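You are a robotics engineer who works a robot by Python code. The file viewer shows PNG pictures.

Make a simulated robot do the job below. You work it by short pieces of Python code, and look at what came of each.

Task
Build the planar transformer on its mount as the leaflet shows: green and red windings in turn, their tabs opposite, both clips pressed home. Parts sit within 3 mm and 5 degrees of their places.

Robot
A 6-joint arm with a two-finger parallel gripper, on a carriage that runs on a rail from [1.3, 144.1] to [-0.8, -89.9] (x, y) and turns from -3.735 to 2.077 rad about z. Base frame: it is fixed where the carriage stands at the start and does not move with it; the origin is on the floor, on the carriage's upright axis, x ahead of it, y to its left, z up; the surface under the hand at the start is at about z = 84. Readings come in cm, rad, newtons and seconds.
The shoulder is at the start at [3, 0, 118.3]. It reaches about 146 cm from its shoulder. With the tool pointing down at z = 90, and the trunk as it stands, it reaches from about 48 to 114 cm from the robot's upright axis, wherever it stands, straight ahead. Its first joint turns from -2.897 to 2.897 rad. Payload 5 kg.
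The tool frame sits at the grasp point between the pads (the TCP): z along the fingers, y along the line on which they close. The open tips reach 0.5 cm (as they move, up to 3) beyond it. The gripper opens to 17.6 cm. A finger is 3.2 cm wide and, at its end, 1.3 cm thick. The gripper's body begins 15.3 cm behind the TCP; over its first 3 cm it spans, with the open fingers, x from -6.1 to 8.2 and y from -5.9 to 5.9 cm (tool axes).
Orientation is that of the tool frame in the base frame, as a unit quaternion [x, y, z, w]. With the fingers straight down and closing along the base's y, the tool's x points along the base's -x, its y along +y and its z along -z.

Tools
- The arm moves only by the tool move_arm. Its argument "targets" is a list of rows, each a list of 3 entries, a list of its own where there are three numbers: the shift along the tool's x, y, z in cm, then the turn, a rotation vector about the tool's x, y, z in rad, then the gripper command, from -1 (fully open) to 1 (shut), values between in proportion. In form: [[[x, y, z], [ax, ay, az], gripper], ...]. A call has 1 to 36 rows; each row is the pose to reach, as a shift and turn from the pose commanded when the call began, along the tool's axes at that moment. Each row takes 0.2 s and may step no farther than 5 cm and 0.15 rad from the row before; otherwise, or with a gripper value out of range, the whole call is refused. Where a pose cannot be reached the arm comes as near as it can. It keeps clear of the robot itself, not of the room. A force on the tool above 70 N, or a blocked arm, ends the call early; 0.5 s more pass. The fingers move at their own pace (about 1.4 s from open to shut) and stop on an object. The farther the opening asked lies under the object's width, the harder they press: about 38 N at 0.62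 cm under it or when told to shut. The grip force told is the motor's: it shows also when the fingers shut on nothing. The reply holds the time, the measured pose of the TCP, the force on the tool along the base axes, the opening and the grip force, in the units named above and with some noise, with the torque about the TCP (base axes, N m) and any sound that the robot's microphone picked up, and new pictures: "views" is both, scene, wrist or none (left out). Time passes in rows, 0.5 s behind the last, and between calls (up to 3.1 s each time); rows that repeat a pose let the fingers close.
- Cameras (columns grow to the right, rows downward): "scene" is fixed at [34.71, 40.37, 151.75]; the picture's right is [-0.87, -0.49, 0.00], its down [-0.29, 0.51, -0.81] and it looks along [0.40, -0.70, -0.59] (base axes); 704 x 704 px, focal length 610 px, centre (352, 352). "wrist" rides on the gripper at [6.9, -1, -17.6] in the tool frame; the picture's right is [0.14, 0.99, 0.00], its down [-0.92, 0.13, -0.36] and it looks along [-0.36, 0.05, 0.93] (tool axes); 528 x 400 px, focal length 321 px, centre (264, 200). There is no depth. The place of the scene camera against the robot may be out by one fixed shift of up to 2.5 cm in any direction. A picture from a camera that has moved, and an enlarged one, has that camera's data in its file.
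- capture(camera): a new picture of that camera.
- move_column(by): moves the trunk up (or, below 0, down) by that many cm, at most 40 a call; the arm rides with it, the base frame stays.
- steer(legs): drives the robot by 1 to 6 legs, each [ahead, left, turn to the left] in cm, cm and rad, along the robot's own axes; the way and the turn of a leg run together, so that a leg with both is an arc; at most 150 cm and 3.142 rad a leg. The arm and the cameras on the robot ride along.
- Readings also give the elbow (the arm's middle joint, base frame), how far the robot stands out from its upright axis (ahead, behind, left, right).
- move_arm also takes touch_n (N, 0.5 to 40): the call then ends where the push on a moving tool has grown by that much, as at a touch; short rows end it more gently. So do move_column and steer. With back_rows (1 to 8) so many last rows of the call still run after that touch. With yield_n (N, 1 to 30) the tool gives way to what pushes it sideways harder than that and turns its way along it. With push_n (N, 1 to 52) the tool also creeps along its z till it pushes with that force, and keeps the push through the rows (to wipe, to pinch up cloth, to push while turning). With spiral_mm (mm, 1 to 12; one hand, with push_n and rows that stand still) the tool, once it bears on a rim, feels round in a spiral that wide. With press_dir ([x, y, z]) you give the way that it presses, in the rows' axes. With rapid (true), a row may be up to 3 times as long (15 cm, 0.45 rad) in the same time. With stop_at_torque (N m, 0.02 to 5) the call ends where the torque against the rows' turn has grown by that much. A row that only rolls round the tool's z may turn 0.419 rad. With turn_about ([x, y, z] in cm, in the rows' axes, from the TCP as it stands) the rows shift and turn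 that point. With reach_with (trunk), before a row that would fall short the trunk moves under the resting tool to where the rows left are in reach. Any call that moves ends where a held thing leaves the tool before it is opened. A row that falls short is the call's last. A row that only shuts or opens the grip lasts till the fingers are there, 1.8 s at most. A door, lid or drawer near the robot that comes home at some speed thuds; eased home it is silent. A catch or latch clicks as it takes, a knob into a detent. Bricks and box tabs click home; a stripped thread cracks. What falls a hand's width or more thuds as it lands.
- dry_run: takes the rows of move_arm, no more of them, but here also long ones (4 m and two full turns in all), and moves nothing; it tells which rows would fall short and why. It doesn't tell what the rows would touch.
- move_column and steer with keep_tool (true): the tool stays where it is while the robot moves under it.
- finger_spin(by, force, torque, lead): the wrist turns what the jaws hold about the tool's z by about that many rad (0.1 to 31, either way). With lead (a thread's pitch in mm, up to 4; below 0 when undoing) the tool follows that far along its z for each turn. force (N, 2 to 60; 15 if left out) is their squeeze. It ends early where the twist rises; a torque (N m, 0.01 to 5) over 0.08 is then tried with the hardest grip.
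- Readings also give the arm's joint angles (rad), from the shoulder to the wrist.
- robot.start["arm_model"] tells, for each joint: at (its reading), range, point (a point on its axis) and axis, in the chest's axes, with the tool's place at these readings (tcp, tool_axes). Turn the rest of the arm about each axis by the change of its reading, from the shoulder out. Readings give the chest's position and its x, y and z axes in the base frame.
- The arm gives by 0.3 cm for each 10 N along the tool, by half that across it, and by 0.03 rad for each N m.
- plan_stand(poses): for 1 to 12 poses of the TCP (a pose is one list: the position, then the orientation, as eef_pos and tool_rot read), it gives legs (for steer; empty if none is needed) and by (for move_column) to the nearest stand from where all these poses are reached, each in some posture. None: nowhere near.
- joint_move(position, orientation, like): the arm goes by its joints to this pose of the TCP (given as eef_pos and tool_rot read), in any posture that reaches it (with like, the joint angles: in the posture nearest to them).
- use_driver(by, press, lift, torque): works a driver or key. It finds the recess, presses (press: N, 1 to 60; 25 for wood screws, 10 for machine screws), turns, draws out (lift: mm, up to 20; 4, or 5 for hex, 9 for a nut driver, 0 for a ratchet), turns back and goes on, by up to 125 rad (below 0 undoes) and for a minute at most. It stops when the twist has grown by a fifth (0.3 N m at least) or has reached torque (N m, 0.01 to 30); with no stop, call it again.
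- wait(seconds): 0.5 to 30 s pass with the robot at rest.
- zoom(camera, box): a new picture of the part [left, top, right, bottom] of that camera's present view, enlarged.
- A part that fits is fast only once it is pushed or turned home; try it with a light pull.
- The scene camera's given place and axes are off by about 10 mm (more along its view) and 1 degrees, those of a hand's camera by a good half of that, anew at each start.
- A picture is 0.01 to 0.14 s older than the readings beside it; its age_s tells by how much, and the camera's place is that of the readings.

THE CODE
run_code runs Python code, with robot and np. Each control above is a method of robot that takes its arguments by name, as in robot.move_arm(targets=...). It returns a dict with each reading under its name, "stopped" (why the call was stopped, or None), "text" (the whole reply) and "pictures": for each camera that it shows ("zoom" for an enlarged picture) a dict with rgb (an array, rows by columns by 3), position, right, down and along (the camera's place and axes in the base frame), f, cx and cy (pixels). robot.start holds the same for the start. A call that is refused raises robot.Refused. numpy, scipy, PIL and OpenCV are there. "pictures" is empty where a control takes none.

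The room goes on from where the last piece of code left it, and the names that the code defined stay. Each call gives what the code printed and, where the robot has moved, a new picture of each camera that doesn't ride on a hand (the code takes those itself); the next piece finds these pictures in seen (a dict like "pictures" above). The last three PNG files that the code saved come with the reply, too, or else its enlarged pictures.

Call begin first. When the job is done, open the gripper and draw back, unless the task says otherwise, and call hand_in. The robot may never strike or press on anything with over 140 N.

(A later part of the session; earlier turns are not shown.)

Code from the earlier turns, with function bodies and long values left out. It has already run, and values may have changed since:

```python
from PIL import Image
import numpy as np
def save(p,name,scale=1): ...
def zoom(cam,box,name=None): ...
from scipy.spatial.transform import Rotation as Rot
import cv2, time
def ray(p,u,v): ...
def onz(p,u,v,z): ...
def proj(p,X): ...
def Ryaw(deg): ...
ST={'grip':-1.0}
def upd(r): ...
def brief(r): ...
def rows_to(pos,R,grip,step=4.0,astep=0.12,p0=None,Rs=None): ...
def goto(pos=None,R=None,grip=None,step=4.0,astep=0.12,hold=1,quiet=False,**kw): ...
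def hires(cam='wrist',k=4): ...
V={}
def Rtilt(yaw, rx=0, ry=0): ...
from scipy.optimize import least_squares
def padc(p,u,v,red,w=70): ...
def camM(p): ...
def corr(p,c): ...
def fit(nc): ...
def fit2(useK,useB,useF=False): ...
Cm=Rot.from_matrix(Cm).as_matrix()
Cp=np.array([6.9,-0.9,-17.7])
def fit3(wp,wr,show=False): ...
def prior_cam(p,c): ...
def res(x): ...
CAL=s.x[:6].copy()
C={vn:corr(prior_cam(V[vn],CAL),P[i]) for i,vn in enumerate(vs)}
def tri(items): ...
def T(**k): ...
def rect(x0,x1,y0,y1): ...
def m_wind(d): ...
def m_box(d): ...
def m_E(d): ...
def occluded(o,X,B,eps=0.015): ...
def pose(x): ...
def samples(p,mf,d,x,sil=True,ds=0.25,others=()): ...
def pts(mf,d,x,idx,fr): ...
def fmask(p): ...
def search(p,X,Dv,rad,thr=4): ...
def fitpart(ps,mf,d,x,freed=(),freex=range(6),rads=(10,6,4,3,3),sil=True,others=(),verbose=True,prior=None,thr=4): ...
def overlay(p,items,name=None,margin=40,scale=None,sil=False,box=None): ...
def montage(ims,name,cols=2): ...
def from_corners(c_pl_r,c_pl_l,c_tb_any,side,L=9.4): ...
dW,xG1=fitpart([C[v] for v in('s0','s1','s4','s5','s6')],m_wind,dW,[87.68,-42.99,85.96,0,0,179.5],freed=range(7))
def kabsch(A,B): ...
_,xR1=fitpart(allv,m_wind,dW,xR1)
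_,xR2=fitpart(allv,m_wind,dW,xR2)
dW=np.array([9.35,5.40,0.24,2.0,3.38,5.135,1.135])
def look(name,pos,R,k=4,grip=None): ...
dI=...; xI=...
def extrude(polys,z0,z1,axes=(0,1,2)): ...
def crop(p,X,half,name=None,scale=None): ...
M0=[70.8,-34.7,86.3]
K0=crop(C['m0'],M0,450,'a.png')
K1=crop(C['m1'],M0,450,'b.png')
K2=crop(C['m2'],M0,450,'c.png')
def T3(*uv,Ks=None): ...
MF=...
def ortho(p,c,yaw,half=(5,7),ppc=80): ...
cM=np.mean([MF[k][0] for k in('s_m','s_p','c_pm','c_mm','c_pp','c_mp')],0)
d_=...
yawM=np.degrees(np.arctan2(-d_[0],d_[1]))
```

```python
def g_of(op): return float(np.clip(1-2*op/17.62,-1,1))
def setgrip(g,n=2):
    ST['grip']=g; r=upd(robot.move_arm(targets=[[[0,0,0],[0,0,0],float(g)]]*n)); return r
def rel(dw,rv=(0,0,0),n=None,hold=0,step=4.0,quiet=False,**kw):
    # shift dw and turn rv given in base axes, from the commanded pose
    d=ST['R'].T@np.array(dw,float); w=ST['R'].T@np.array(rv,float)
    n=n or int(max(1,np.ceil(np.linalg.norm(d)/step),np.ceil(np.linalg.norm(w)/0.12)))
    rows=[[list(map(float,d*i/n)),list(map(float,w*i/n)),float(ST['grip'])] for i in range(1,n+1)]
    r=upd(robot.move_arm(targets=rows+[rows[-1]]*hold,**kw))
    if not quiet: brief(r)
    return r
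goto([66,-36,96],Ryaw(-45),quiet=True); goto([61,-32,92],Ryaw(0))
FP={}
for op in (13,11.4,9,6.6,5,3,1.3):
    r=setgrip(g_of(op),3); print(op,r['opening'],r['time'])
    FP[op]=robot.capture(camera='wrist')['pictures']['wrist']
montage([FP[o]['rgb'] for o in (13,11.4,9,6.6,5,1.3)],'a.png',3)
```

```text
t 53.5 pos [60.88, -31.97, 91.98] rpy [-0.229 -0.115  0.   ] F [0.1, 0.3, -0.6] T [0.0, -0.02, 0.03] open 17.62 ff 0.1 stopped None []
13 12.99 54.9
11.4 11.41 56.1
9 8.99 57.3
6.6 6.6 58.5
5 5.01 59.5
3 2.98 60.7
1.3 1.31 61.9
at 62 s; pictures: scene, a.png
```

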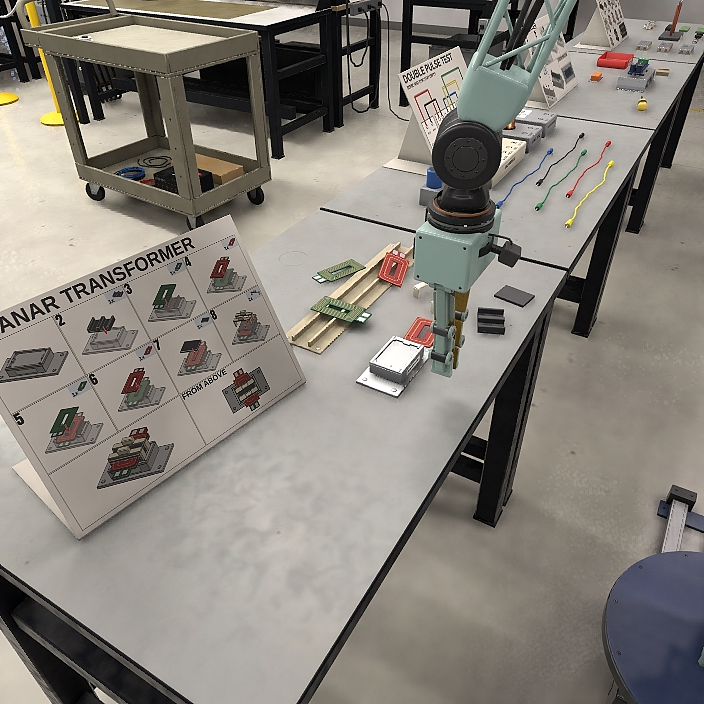

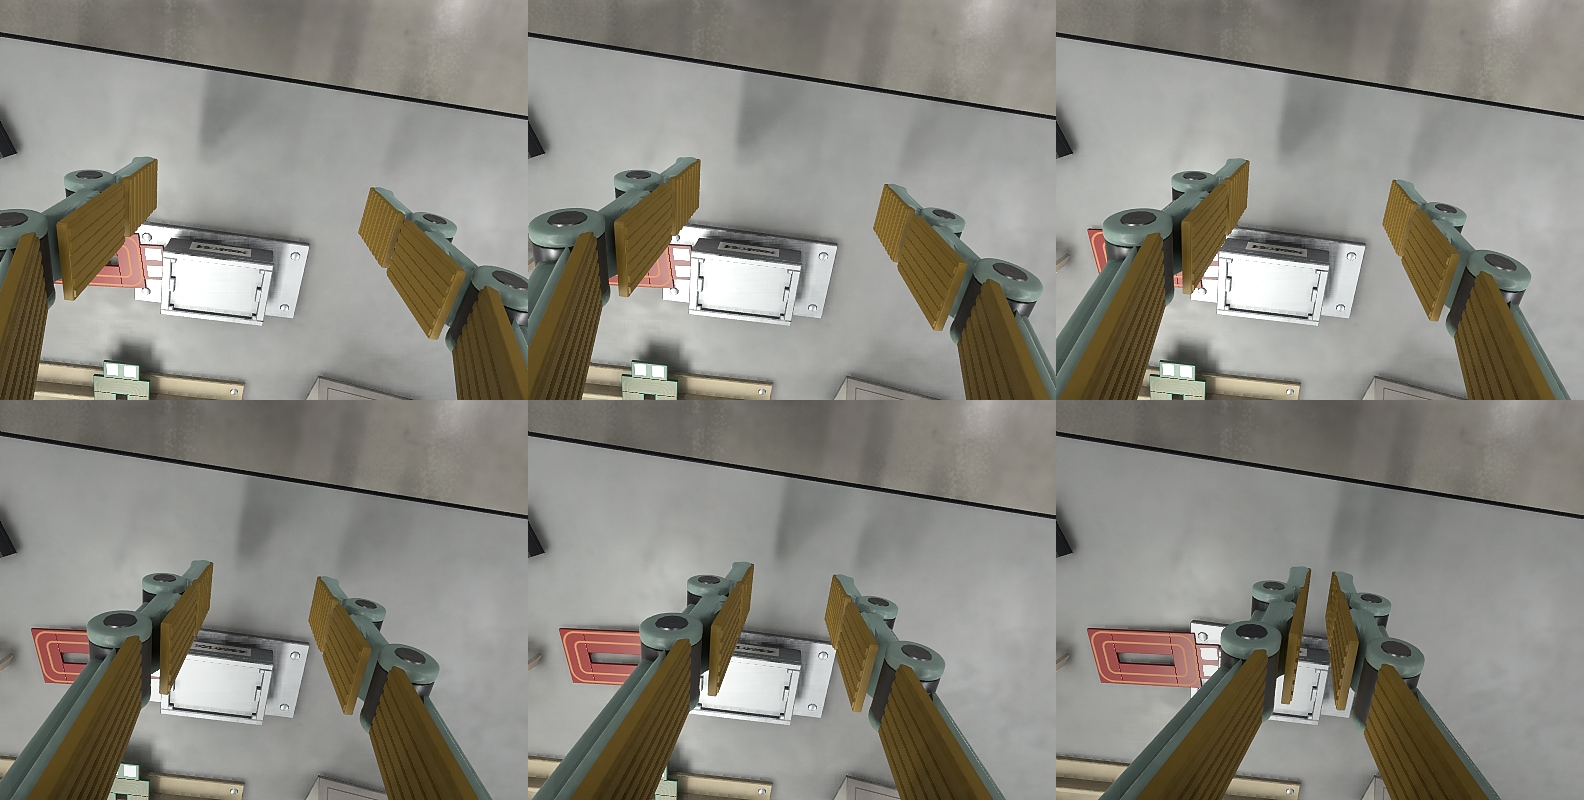

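```python
goto([61,-32,87.8],Ryaw(0))
TT={}
for op in (1.3,5,6.6,9,11.4,13):
    setgrip(g_of(op),3)
    r=rel([0,0,-2.4],n=24,touch_n=2.5,quiet=True)
    r2=upd(robot.wait(seconds=0.5)); p=robot.capture(camera='wrist')['pictures']['wrist']
    zc=(p['position']-ST['R']@Cp)[2]
    print(op,r['stopped'],r['eef_pos'],r['wrist_force'],'|',r2['eef_pos'],round(zc,2),r2['mean force'],r2['opening'],r2['torque'])
    TT[op]=(r2['eef_pos'][2],zc,r2['mean force'][2])
    rel([0,0,0.9],quiet=True)
print(r['text'])
```

```text
t 63.0 pos [60.87, -32.07, 87.88] rpy [0.    0.115 0.   ] F [0.5, 0.0, 0.6] T [-0.01, 0.05, 0.0] open 1.31 ff 0.1 stopped None []
1.3 stopped in row 12: the force on the tool changed by as much as was asked; the commanded pose now lies on the row's line, as far along as the tool got [61.19, -32.1, 86.71] [-0.8, -0.3, 0.6] | [61.03, -31.94, 86.71] 86.88 [-0.13, -0.11, 0.38] 1.31 [0.0, 0.03, 0.0]
5 stopped in row 11: the force on the tool changed by as much as was asked; the commanded pose now lies on the row's line, as far along as the tool got [61.21, -32.03, 86.93] [-0.5, -0.5, 0.4] | [61.21, -32.03, 86.93] 86.97 [-0.16, -0.43, 0.17] 5.01 [-0.03, -0.02, -0.03]
6.6 stopped in row 11: the force on the tool changed by as much as was asked; the commanded pose now lies on the row's line, as far along as the tool got [61.03, -32.03, 86.94] [0.1, 0.2, 0.7] | [61.03, -32.03, 86.94] 86.86 [-0.07, 0.01, 0.18] 6.59 [-0.03, 0.01, -0.02]
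9 stopped in row 13: the force on the tool changed by as much as was asked; the commanded pose now lies on the row's line, as far along as the tool got [61.05, -31.91, 86.73] [-0.2, 1.3, 0.2] | [61.06, -31.91, 86.73] 86.74 [-0.27, -0.26, 0.04] 9.01 [-0.04, 0.02, 0.0]
11.4 stopped in row 14: the force on the tool changed by as much as was asked; the commanded pose now lies on the row's line, as far along as the tool got [61.08, -31.94, 86.54] [0.2, 1.5, 0.5] | [61.08, -31.95, 86.55] 86.33 [-0.08, 0.25, 0.74] 11.41 [0.0, -0.04, -0.03]
13 stopped in row 15: the force on the tool changed by as much as was asked; the commanded pose now lies on the row's line, as far along as the tool got [60.95, -32.02, 86.06] [0.8, 0.5, 1.5] | [60.95, -32.02, 86.06] 86.08 [-0.24, 1.14, 0.77] 13.02 [-0.08, -0.02, 0.01]
time: 93.1
eef_pos: [60.95, -32.02, 86.06]
tool_rot: [0.0, 1.0, 0.0, 0.0]
wrist_force: [0.8, 0.5, 1.5]
torque: [-0.04, -0.05, 0.01]
opening: 13.02
finger_force: 0.0
joint angles: [-0.312, 0.721, 0.0, 2.192, 0.007, 0.23, 0.295]
elbow: [46.77, -36.39, 163.89]
joints allow a turn about the tool's z of: [2.618, -3.316]
trunk travel left (down, up): [-15.0, 20.0]
robot x, y, heading: [-0.31, -50.17, -0.011]
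stands out: [67.6, 24.7, 217.3, 62.8]
chest position: [-0.42, -50.14, 118.31]
chest axes: [[0.9999, -0.0117, 0.0], [0.0117, 0.9999, 0.0], [0.0, 0.0, 1.0]]
stopped in row 15: the force on the tool changed by as much as was asked; the commanded pose now lies on the row's line, as far along as the tool got
at 94 s; pictures: scene
```

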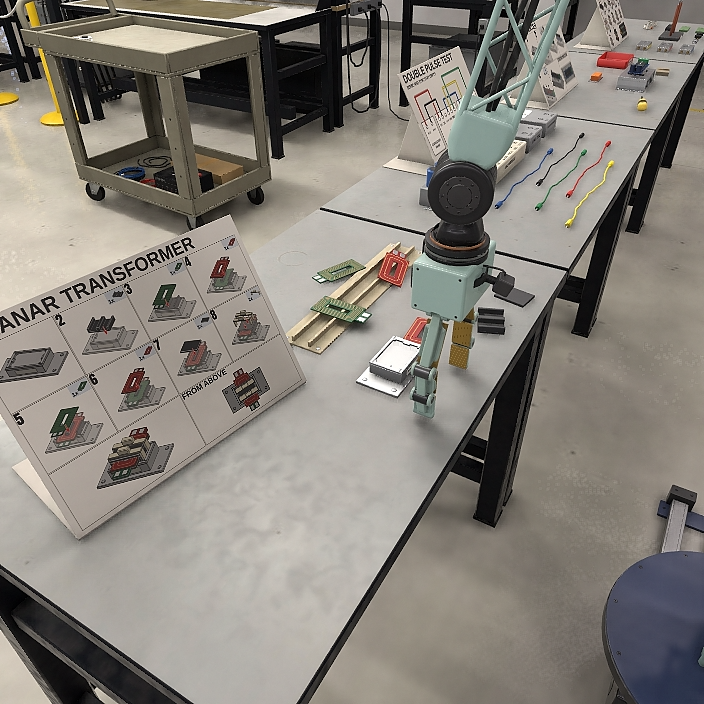

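```python
def ext(op): return 2.97-(9.5-np.sqrt(9.5**2-(op/2-2.4)**2))
def boxE(lo,hi): return extrude([rect(lo[0],hi[0],lo[1],hi[1])],lo[2],hi[2])
def m_mount(d): # origin at pocket centre on the rim's top
    bx,by,zb,tb,fx,fy,px,py=d
    B=[([-bx/2,-by/2,-zb-tb],[bx/2,by/2,-zb]),([-fx/2,-fy/2,-zb],[fx/2,fy/2,-0.04])]
    E=boxE(*B[0])+[e for e in boxE(*B[1]) if e[0][2]>-0.1 and e[1][2]>-0.1]
    return E,B
mv=[C[v] for v in('m0','m1','m2','s4','s1')]
dM,xM=fitpart(mv,m_mount,[7.95,15.0,2.35,0.4,6.2,8.84,5.1,6.72],[*cM,0,0,yawM],freed=[0,1,2,3,4,5],freex=[0,1,2,5],rads=(8,5,4,3),others=[(m_wind,dW,xR1)],thr=3)
for p in mv: fitpart([p],m_mount,dM,xM,freex=[0,1,2,5],rads=(8,5,3),others=[(m_wind,dW,xR1)],thr=3)
montage([overlay(C[v],[(m_mount,dM,xM)],scale=1,sil=True) for v in('m0','m1')],'a.png')
goto([61,-32,94],Ryaw(0),grip=-1)
```

```text
dims [ 7.854 15.136  0.102  1.921  6.251  8.844  5.1    6.72 ] pose [ 70.66  -34.56   86.758   0.      0.     -0.572] n 20557 med 0.59 in 0.77
dims [ 7.854 15.136  0.102  1.921  6.251  8.844  5.1    6.72 ] pose [ 70.666 -34.454  86.505   0.      0.     -0.778] n 166 med 0.97 in 0.69
dims [ 7.854 15.136  0.102  1.921  6.251  8.844  5.1    6.72 ] pose [ 70.692 -34.569  86.671   0.      0.     -0.409] n 153 med 0.17 in 0.95
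dims [ 7.854 15.136  0.102  1.921  6.251  8.844  5.1    6.72 ] pose [ 70.673 -34.604  86.66    0.      0.     -0.326] n 153 med 0.35 in 0.8
dims [ 7.854 15.136  0.102  1.921  6.251  8.844  5.1    6.72 ] pose [ 70.663 -34.464  86.612   0.      0.     -0.451] n 125 med 0.14 in 0.98
dims [ 7.854 15.136  0.102  1.921  6.251  8.844  5.1    6.72 ] pose [ 70.614 -34.132  86.5     0.      0.     -0.152] n 155 med 0.37 in 0.89
t 95.4 pos [60.78, -31.81, 93.98] rpy [-0.     0.229 -0.115] F [0.1, -0.3, 0.3] T [-0.02, -0.01, -0.01] open 17.59 ff 0.0 stopped None []
at 95 s; pictures: scene, a.png
```

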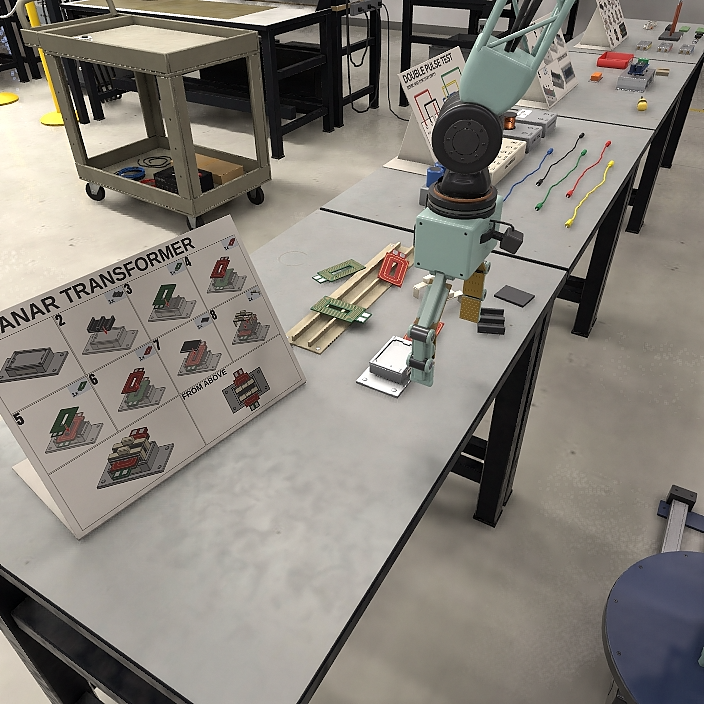

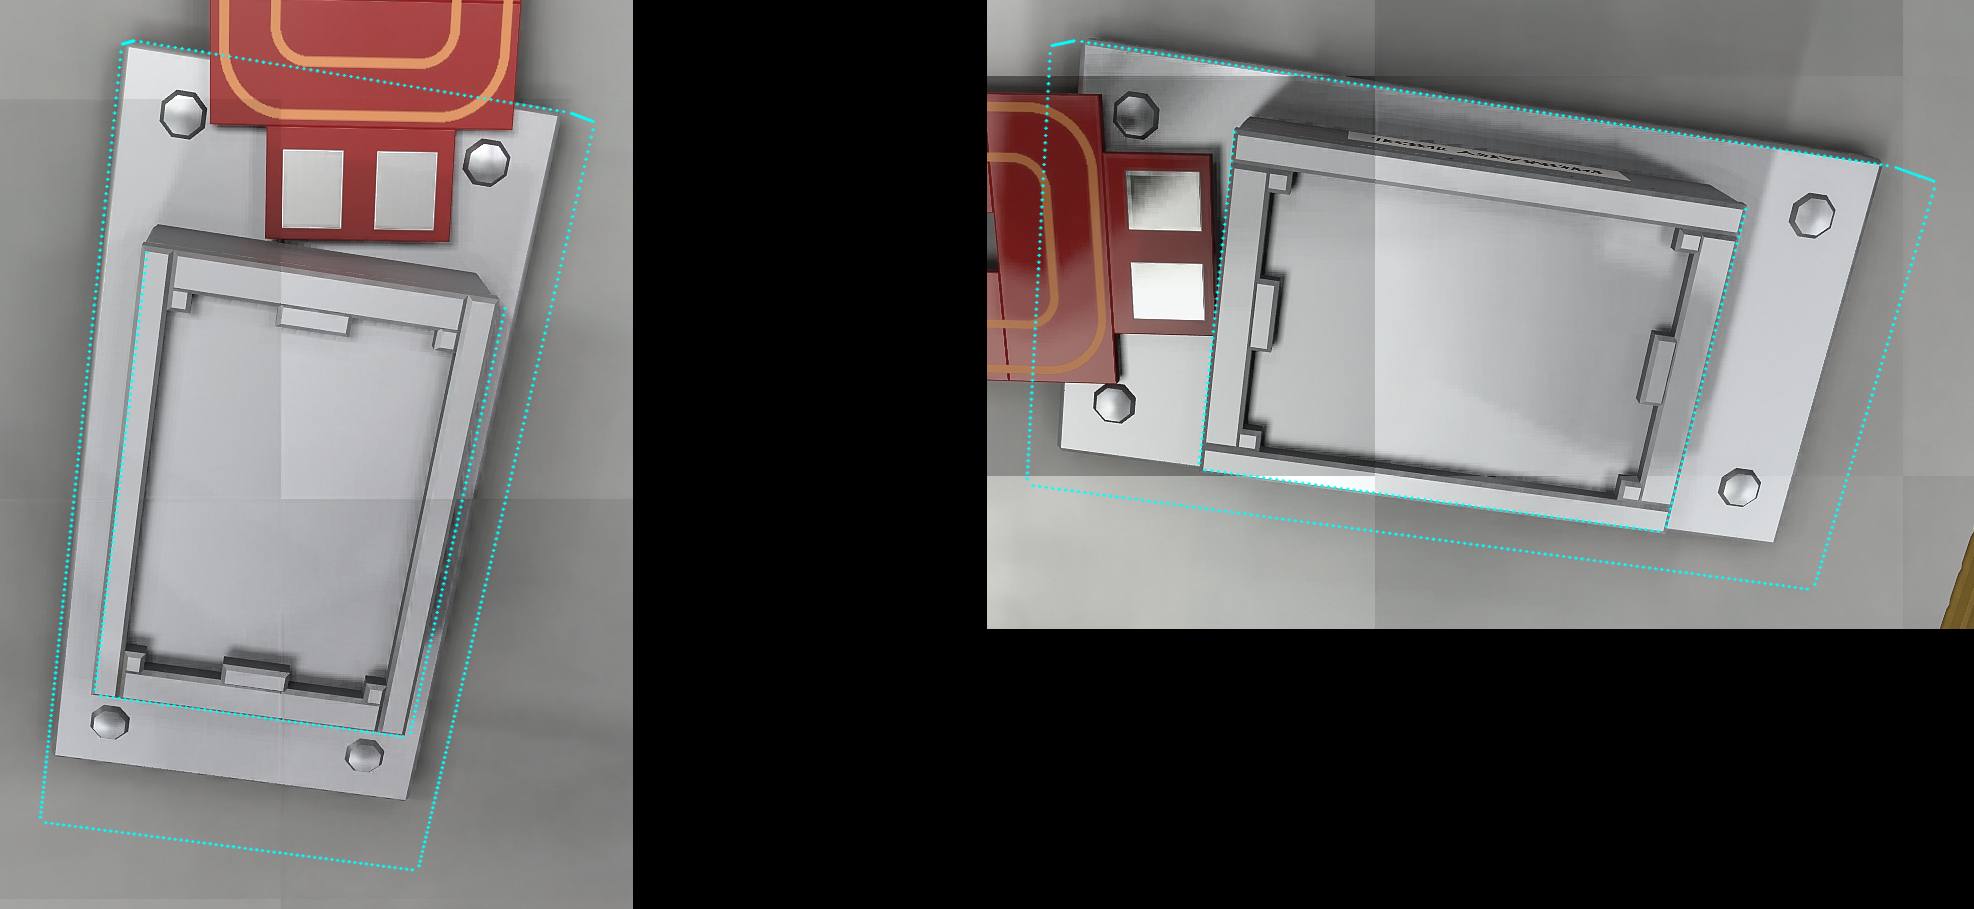

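```python
def fitpart(ps,mf,d,x,freed=(),freex=range(6),rads=(10,6,4,3,3),sil=True,others=(),verbose=True,prior=None,thr=4):
    d=np.array(d,float);x=np.array(x,float); freed=list(freed);freex=list(freex); xi=x.copy()
    sc=np.r_[np.ones(len(freed))*0.1,np.array([.1,.1,.1,1,1,1])[freex]]
    for rad in rads:
        D=[]
        for p in ps:
            idx,fr=samples(p,mf,d,x,sil,others=others)
            if len(idx)==0: continue
            X,Dv=pts(mf,d,x,idx,fr); q,nv,ok=search(p,X,Dv,rad,thr)
            if ok.sum(): D.append((p,idx[ok],fr[ok],q[ok],nv[ok]))
        z0=np.r_[d[freed],x[freex]]; n=sum(len(t[1]) for t in D); fs=max(0.7,rad/5)
        def un(dz):
            z=z0+dz*sc; d2=d.copy();x2=x.copy(); d2[freed]=z[:len(freed)]; x2[freex]=z[len(freed):]; return d2,x2
        def raw(dz):
            d2,x2=un(dz); return np.concatenate([((proj(p,pts(mf,d2,x2,i,f)[0])-q)*nv).sum(1) for p,i,f,q,nv in D])
        def res(dz):
            e=raw(dz); o=[np.sign(e)*fs*np.sqrt(np.log1p((e/fs)**2)),dz*0.5]
            if prior is not None: o.append((un(dz)[1]-xi)/np.array(prior))
            return np.concatenate(o)
        s=least_squares(res,np.zeros(len(z0)),max_nfev=25,diff_step=None); e=raw(s.x); d,x=un(s.x)
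    ST['q']=(len(e),float(np.median(abs(e))),float(np.mean(abs(e)<1.5)))
    if verbose: print(('dims '+str(d) if freed else ''),'pose',x,'n',len(e),'med',np.median(abs(e)).round(2),'in',np.mean(abs(e)<1.5).round(2))
    return d,x
def m_mount(d):
    bx,by,zb,tb,fx,fy,px,py=d
    B=[([-bx/2,-by/2,-zb-tb],[bx/2,by/2,-zb]),([-fx/2,-fy/2,-zb],[fx/2,fy/2,-0.04])]
    F=boxE(*B[1])
    return boxE(*B[0])+[F[i] for i in(0,2,4,6)],B
dM,xM=fitpart(mv[:4],m_mount,[7.95,15.0,2.35,0.4,6.2,8.84,5.1,6.72],[*cM,0,0,yawM],freed=[0,1,2,3,4,5],freex=[0,1,2,5],rads=(8,5,4,3),others=[(m_wind,dW,xR1)],thr=3)
for p in mv: fitpart([p],m_mount,dM,xM,freex=[0,1,2,5],rads=(8,5,3),others=[(m_wind,dW,xR1)],thr=3)
montage([overlay(C[v],[(m_mount,dM,xM)],scale=1,sil=True) for v in('m0','m1')],'a.png')
```

```text
dims [ 8.079 15.221  1.886 -1.03   6.18   8.817  5.1    6.72 ] pose [ 70.706 -34.579  86.736   0.      0.     -0.425] n 451 med 0.23 in 0.93
 pose [ 70.737 -34.432  86.473   0.      0.     -0.382] n 108 med 0.24 in 0.88
 pose [ 70.71  -34.576  86.724   0.      0.     -0.414] n 139 med 0.04 in 0.99
 pose [ 70.7   -34.588  86.725   0.      0.     -0.448] n 91 med 0.03 in 0.98
 pose [ 70.697 -34.557  86.779   0.      0.     -0.467] n 118 med 0.15 in 0.97
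 pose [ 70.537 -34.252  86.328   0.      0.     -0.138] n 124 med 0.33 in 0.91
at 95 s; pictures: a.png
```

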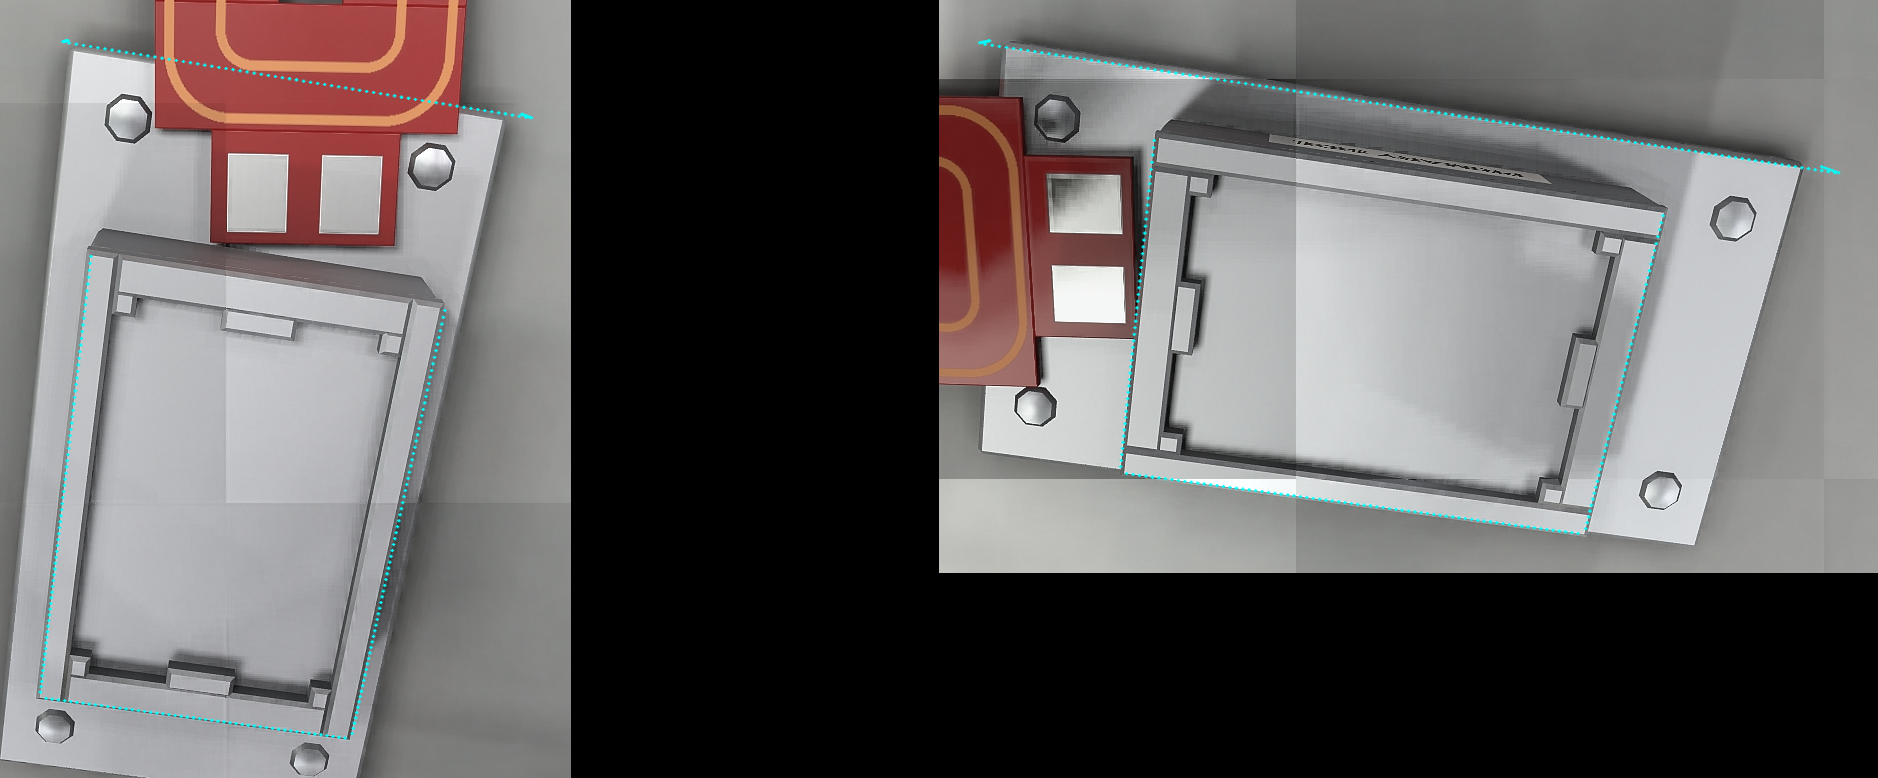

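```python
dM=np.array([7.95,15.0,2.35,0.4,6.2,8.84,5.1,6.72]); xM=np.array([*cM,0,0,-0.42])
out=[]
for p in mv+[C['s6'],C['s0']]:
    d,x=fitpart([p],m_mount,dM,xM,freed=[0,1,4,5],freex=[0,1,5],rads=(8,5,4,3),others=[(m_wind,dW,xR1)],thr=3); out.append((d,x))
montage([overlay(mv[i],[(m_mount,*out[i])],scale=1,sil=True) for i in(0,1)],'a.png')
```

```text
dims [ 7.842 14.836  2.35   0.4    6.091  8.768  5.1    6.72 ] pose [ 70.761 -34.573  86.761   0.      0.     -0.362] n 244 med 0.27 in 1.0
dims [ 7.819 14.933  2.35   0.4    6.129  8.803  5.1    6.72 ] pose [ 70.721 -34.58   86.761   0.      0.     -0.413] n 196 med 0.05 in 0.93
dims [ 7.852 14.975  2.35   0.4    6.106  8.881  5.1    6.72 ] pose [ 70.669 -34.54   86.761   0.      0.     -0.438] n 243 med 0.09 in 0.99
dims [ 7.838 14.934  2.35   0.4    6.117  8.849  5.1    6.72 ] pose [ 70.685 -34.559  86.761   0.      0.     -0.446] n 194 med 0.07 in 0.99
dims [ 7.86  14.992  2.35   0.4    6.11   9.023  5.1    6.72 ] pose [ 70.6   -34.509  86.761   0.      0.     -0.408] n 207 med 0.17 in 1.0
dims [ 7.857 15.372  2.35   0.4    6.087  9.119  5.1    6.72 ] pose [ 70.647 -34.468  86.761   0.      0.     -0.387] n 249 med 0.1 in 1.0
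dims [ 7.854 14.809  2.35   0.4    6.082  8.756  5.1    6.72 ] pose [ 70.641 -34.448  86.761   0.      0.     -0.334] n 188 med 0.17 in 1.0
at 95 s; pictures: a.png
```

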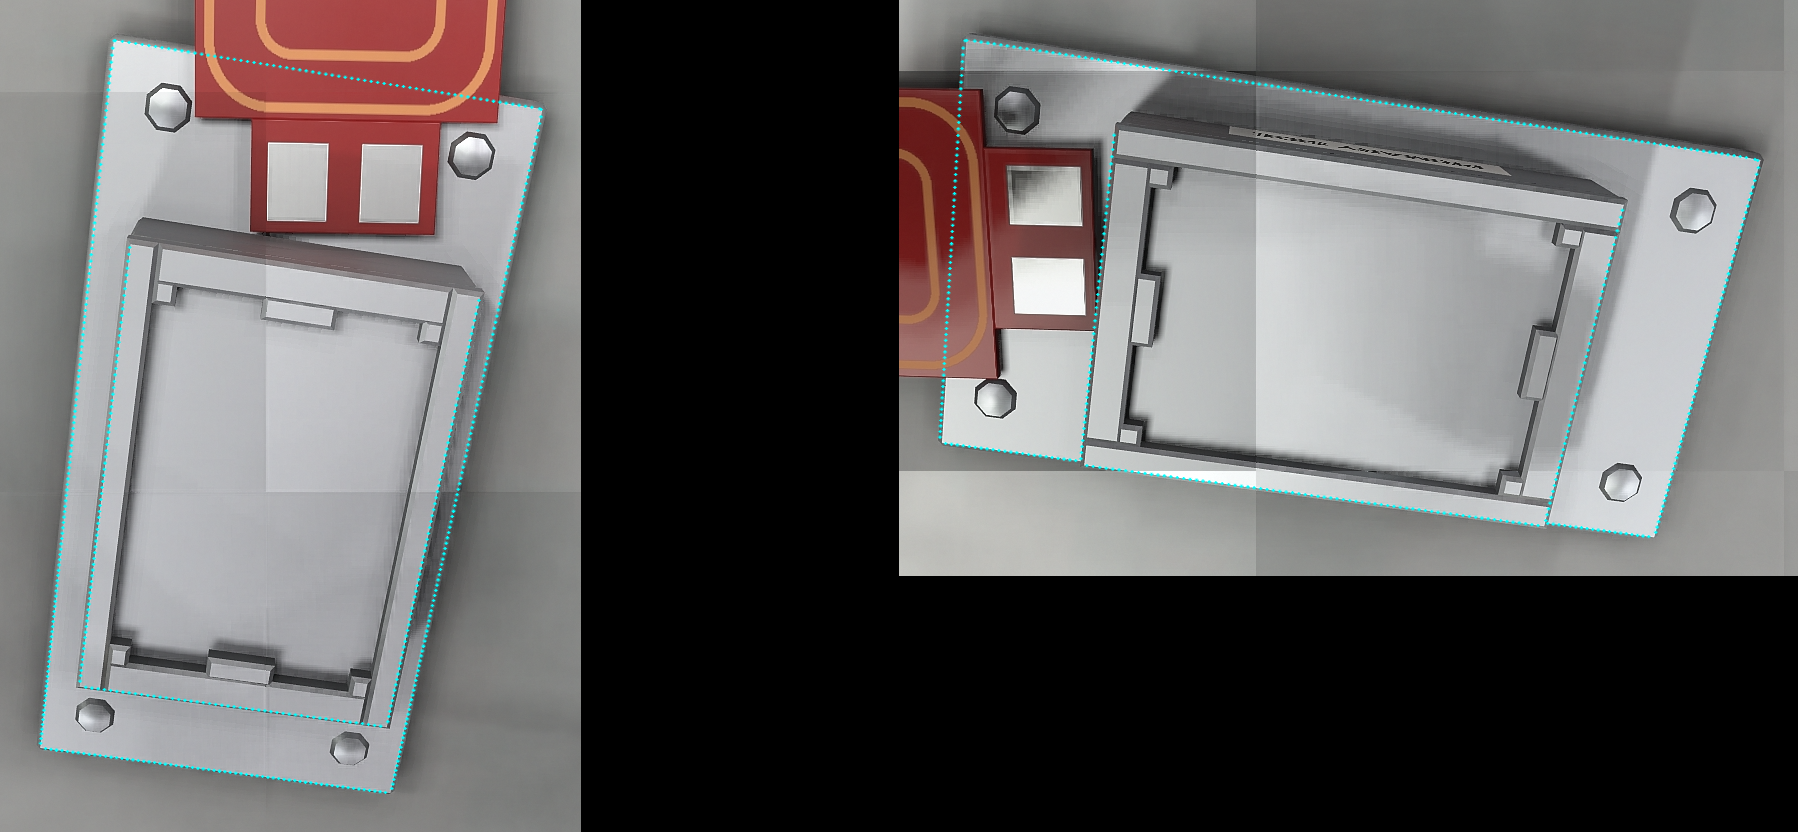

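```python
UP=np.array([0,0,1.])
def flat(P_,z): return [(np.array([*P_[i],z]),np.array([*P_[(i+1)%len(P_)],z]),UP,-UP) for i in range(len(P_))]
def m_mount(d):
    bx,by,zb,fx,fy=d
    B=[([-fx/2,-fy/2,-zb],[fx/2,fy/2,-0.02])]
    return flat(rect(-bx/2,bx/2,-by/2,by/2),-zb)+flat(rect(-fx/2,fx/2,-fy/2,fy/2),0),B
dM=np.array([7.84,14.93,2.35,6.11,8.80])
for p in mv:
    d,x=fitpart([p],m_mount,dM,xM,freed=[0,1,2,3,4],freex=[0,1,5],rads=(6,4,3),others=[(m_wind,dW,xR1)],thr=3)
for p in mv:
    d,x=fitpart([p],m_mount,dM,xM,freex=[0,1,2,5],rads=(6,4,3),others=[(m_wind,dW,xR1)],thr=3)
dE=np.array([4.995,6.57,1.40,0.39,0.46,0.915]); xE=np.array([60.986,-55.237,84.16,0,0,21.32])
def snap(name='cur',k=4,box=None):
    r=upd(robot.wait(seconds=0.5)); V[name]=hires(k=k); C[name]=prior_cam(V[name],CAL); return C[name]
def tcp_est(p): # TCP implied by the corrected camera (mean of both readings)
    M=camM(p)@Rot.from_rotvec(CAL[3:6]).as_matrix().T; Rt=M@Cm.T
    return p['position']-M@CAL[:3]-Rt@Cp,Rt
goto([61,-45,95],Ryaw(10),quiet=True)
goto([xE[0],xE[1],90.0],Ryaw(xE[5]),grip=g_of(8.2),hold=4)
p=snap(); print(tcp_est(p)[0]); _,x=fitpart([p],m_E,dE,xE,freex=[0,1,2,5],rads=(8,5,3)); overlay(p,[(m_E,dE,x)],'a.png',margin=200)
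```

```text
dims [ 7.889 14.938  2.485  6.08   8.731] pose [ 70.758 -34.536  86.761   0.      0.     -0.363] n 266 med 0.08 in 1.0
dims [ 7.876 15.013  2.431  6.092  8.786] pose [ 70.724 -34.586  86.761   0.      0.     -0.419] n 231 med 0.06 in 0.99
dims [ 7.88  15.035  2.44   6.096  8.798] pose [ 70.67  -34.563  86.761   0.      0.     -0.437] n 268 med 0.15 in 0.99
dims [ 7.877 15.022  2.412  6.087  8.807] pose [ 70.686 -34.562  86.761   0.      0.     -0.443] n 253 med 0.05 in 1.0
dims [ 7.879 15.009  2.417  6.059  8.817] pose [ 70.59  -34.445  86.761   0.      0.     -0.372] n 267 med 0.2 in 1.0
 pose [ 70.759 -34.589  86.719   0.      0.     -0.376] n 268 med 0.24 in 0.93
 pose [ 70.708 -34.582  86.767   0.      0.     -0.404] n 230 med 0.33 in 0.95
 pose [ 70.669 -34.558  86.774   0.      0.     -0.439] n 266 med 0.33 in 0.88
 pose [ 70.668 -34.576  86.793   0.      0.     -0.435] n 252 med 0.16 in 0.96
 pose [ 70.587 -34.419  86.716   0.      0.     -0.432] n 265 med 0.31 in 0.94
t 98.2 pos [61.12, -55.26, 89.7] rpy [-0.267 -0.183 21.205] F [-0.2, -0.2, -0.1] T [0.02, 0.01, 0.01] open 8.22 ff 0.0 stopped None []
[ 61.127 -55.248  89.741]
 pose [ 60.773 -55.276  83.98    0.      0.     19.008] n 15 med 0.72 in 0.87
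at 99 s; pictures: scene, a.png
```

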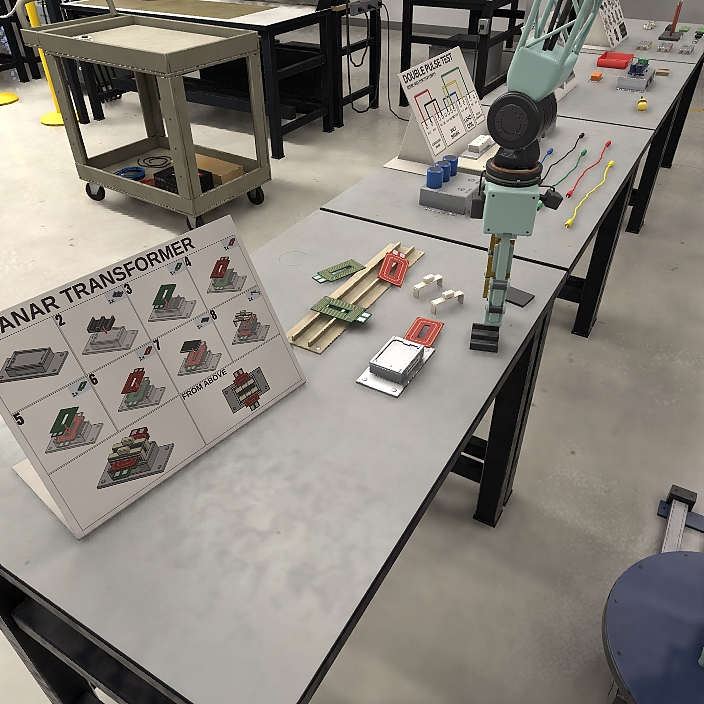

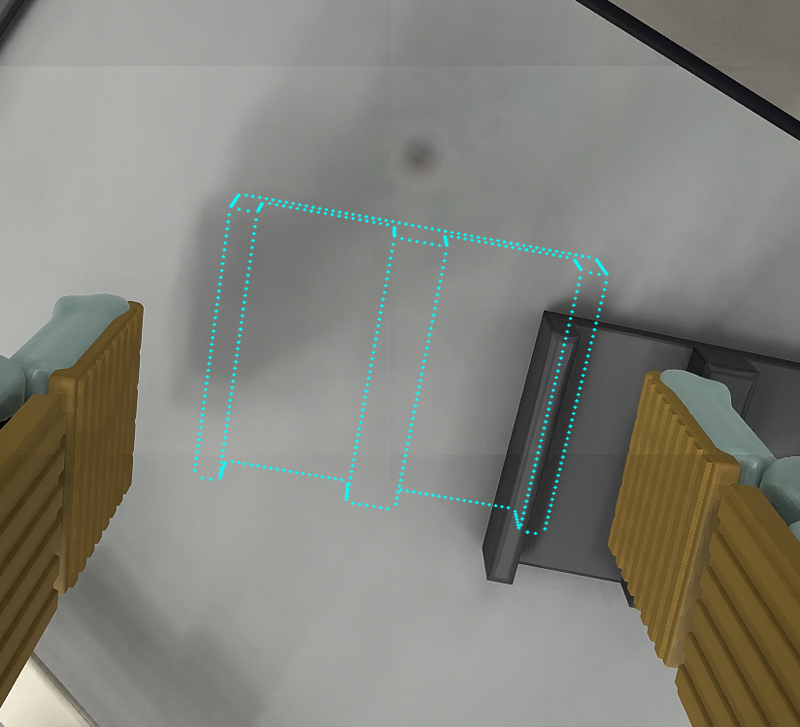

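```python
goto([62,-53,96],Ryaw(10),grip=-1,hold=4)
p=snap('e2'); save(p,'a.png',0.6)
zoom('scene',[300,220,550,420],'b.png')
for n,(mf,d,x) in dict(I=(m_box,dI,xI),R1=(m_wind,dW,xR1),R2=(m_wind,dW,xR2),G1=(m_wind,dW,xG1)).items():
    try: print(n,x); fitpart([p],mf,d,x,freex=[0,1,5],rads=(8,4))
    except Exception as e: print(n,'not seen',e)
```

```text
t 100.0 pos [62.04, -53.15, 96.3] rpy [0.248 0.209 9.756] F [-0.1, 1.0, 0.9] T [-0.01, -0.01, 0.01] open 17.61 ff 0.2 stopped None []
I [ 60.141 -66.721  84.604   0.      0.     -9.938]
 pose [ 60.074 -66.635  84.604   0.      0.     -9.97 ] n 86 med 0.04 in 1.0
R1 [ 70.767 -45.952  84.668  -0.51   -3.645  97.207]
 pose [ 70.722 -45.881  84.668  -0.51   -3.645  97.095] n 168 med 0.3 in 0.8
R2 [ 85.534 -62.361  85.725  20.992  -5.856 -74.138]
 pose [ 85.59  -62.314  85.725  20.992  -5.856 -73.943] n 168 med 0.56 in 0.61
G1 [ 87.748 -42.962  85.978  -0.088  -0.195 179.418]
 pose [ 87.712 -42.894  85.978  -0.088  -0.195 179.571] n 111 med 0.4 in 0.81
at 101 s; pictures: scene, a.png, b.png
```

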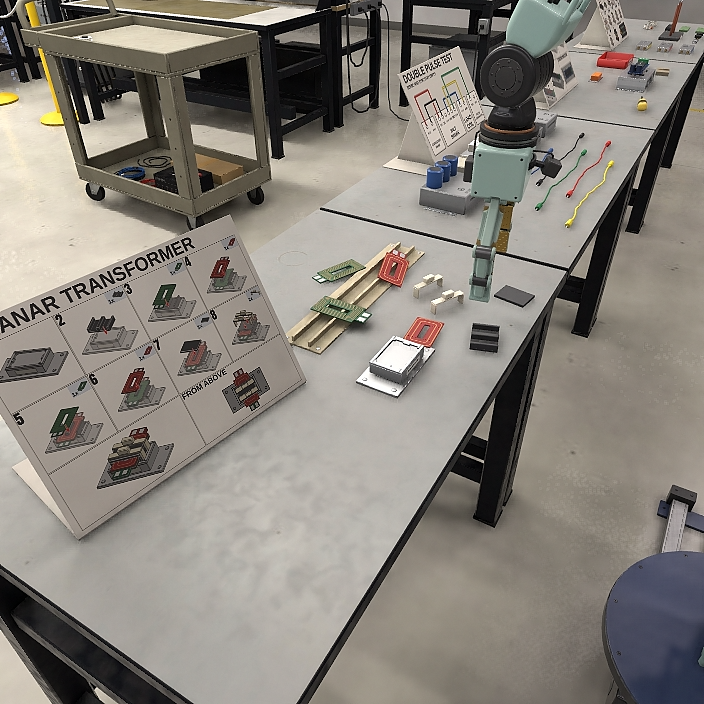

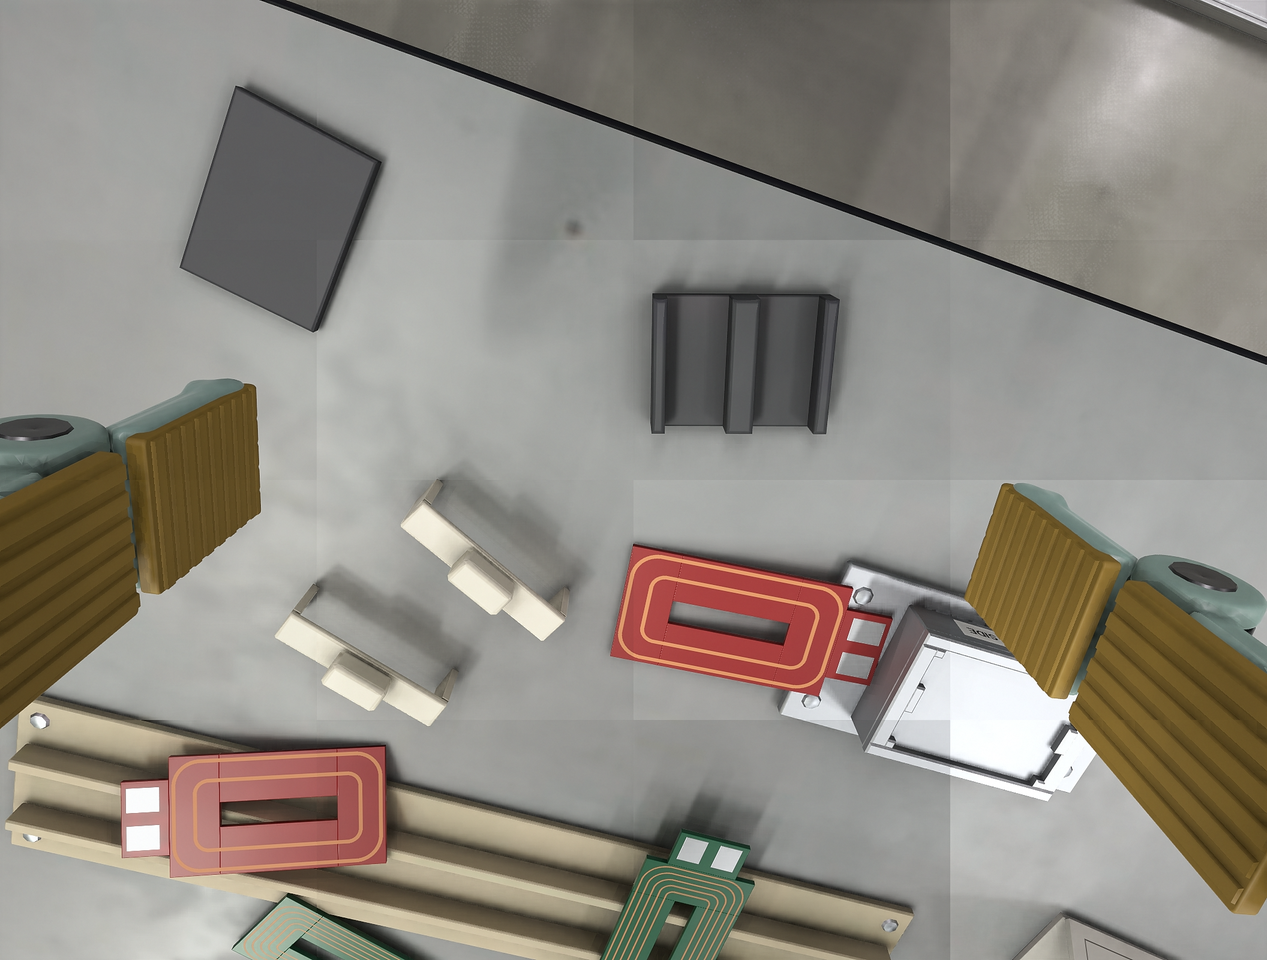

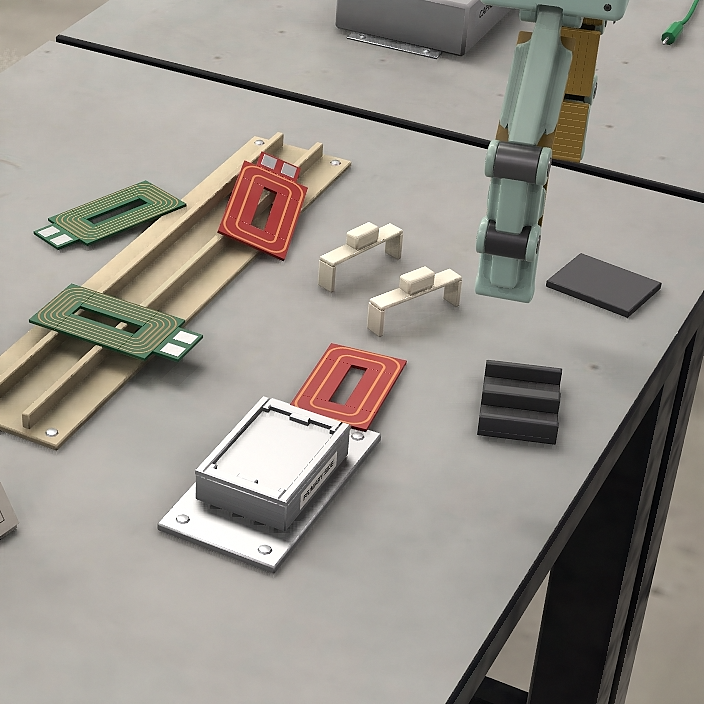

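```python
dM=np.array([7.88,15.02,2.42,6.09,8.80]); xM=np.array([70.70,-34.57,86.76,0,0,-0.42])
c4=np.array([onz(p,u/.6,v/.6,85.5) for u,v in[(653,432),(826,432),(652,299),(838,300)]]); dy=c4[1]+c4[3]-c4[0]-c4[2]
xE=np.array([*c4.mean(0)[:2],84.16,0,0,np.degrees(np.arctan2(-dy[0],dy[1]))]); print(xE)
_,xE=fitpart([p],m_E,dE,xE,freex=[0,1,5],rads=(8,5,3))
goto([xE[0],xE[1],90.0],Ryaw(xE[5]),grip=g_of(8.2),hold=5)
p=snap(); print(tcp_est(p)[0]); _,x=fitpart([p],m_E,dE,xE,freex=[0,1,2,5],rads=(8,5,3)); overlay(p,[(m_E,dE,x)],'a.png',margin=200)
```

```text
[ 60.024 -49.429  84.16    0.      0.     17.512]
 pose [ 60.039 -49.404  84.16    0.      0.     17.38 ] n 135 med 0.19 in 0.99
t 102.0 pos [60.09, -49.04, 89.84] rpy [-0.227  0.035 17.492] F [0.7, 0.0, 0.5] T [0.01, -0.01, -0.03] open 8.18 ff 0.2 stopped None []
[ 60.078 -49.134  89.879]
 pose [ 60.113 -49.418  84.046   0.      0.     17.472] n 117 med 0.18 in 0.89
at 103 s; pictures: scene, a.png
```

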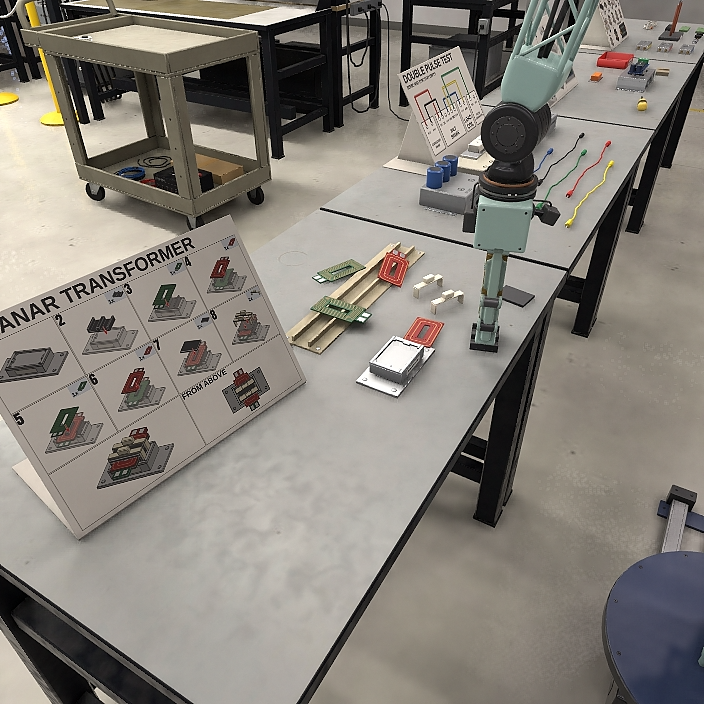

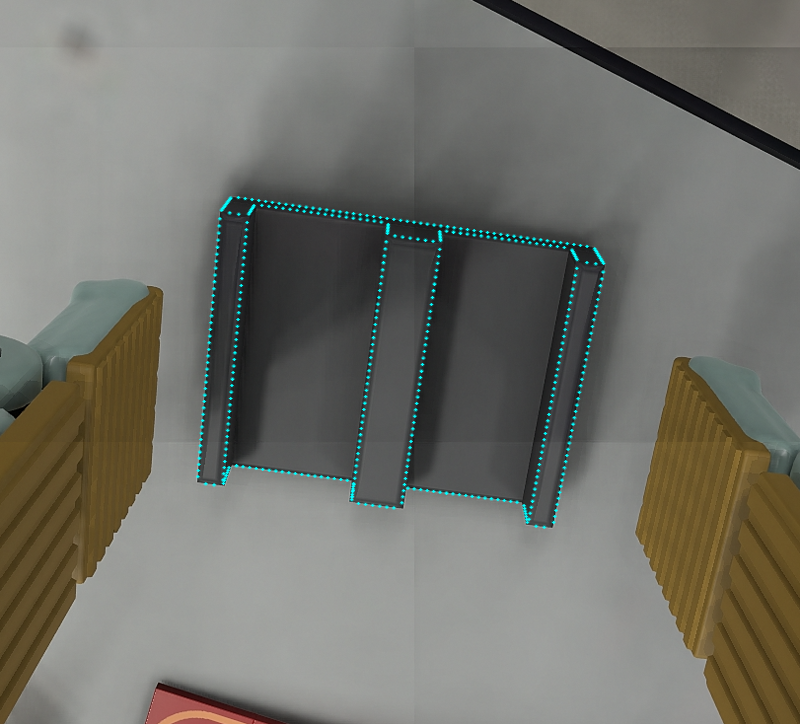

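```python
def fix(p,pos,R,**kw):
    t,Rt=tcp_est(p); rv=Rot.from_matrix(R@Rt.T).as_rotvec(); return rel(np.array(pos)-t,rv,**kw)
r=fix(p,[x[0],x[1],87.55],Ryaw(x[5]),step=0.5,hold=1,touch_n=5)
p=snap(); print(tcp_est(p)[0]); _,x=fitpart([p],m_E,dE,x,freex=[0,1,2,5],rads=(8,5,3))
assert np.linalg.norm(x[:2]-tcp_est(p)[0][:2])<0.25 and ST['q'][0]>60
brief(setgrip(g_of(6.2),3))
rel([0,0,3],step=1,hold=1)
p=snap(); t,Rt=tcp_est(p); print(t); _,x=fitpart([p],m_E,dE,x+[0,0,3,0,0,0],rads=(12,8,5,3),prior=[1,1,1,2,2,2]); overlay(p,[(m_E,dE,x)],'a.png',margin=200)
print(Rt.T@(x[:3]-t))
```

```text
t 104.0 pos [59.9, -49.51, 87.82] rpy [-0.226  0.035 17.362] F [-0.8, 0.1, 0.6] T [0.0, -0.05, -0.01] open 8.18 ff 0.1 stopped None []
[ 59.978 -49.525  87.742]
 pose [ 59.981 -49.453  84.091   0.      0.     17.456] n 116 med 0.19 in 0.91
t 105.6 pos [59.91, -49.47, 87.84] rpy [ 0.     0.    17.492] F [0.5, 0.5, 2.9] T [0.11, 0.08, -0.02] open 6.61 ff 20.8 stopped None []
t 106.6 pos [60.09, -49.51, 90.63] rpy [-0.113  0.017 17.492] F [-0.3, -0.6, -1.7] T [0.02, 0.01, 0.02] open 6.61 ff 20.6 stopped None []
[ 60.097 -49.587  90.59 ]
 pose [ 60.131 -49.6    86.928  -0.489   0.161  17.482] n 89 med 0.08 in 0.87
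[-0.027 -0.016  3.662]
at 107 s; pictures: scene, a.png
```

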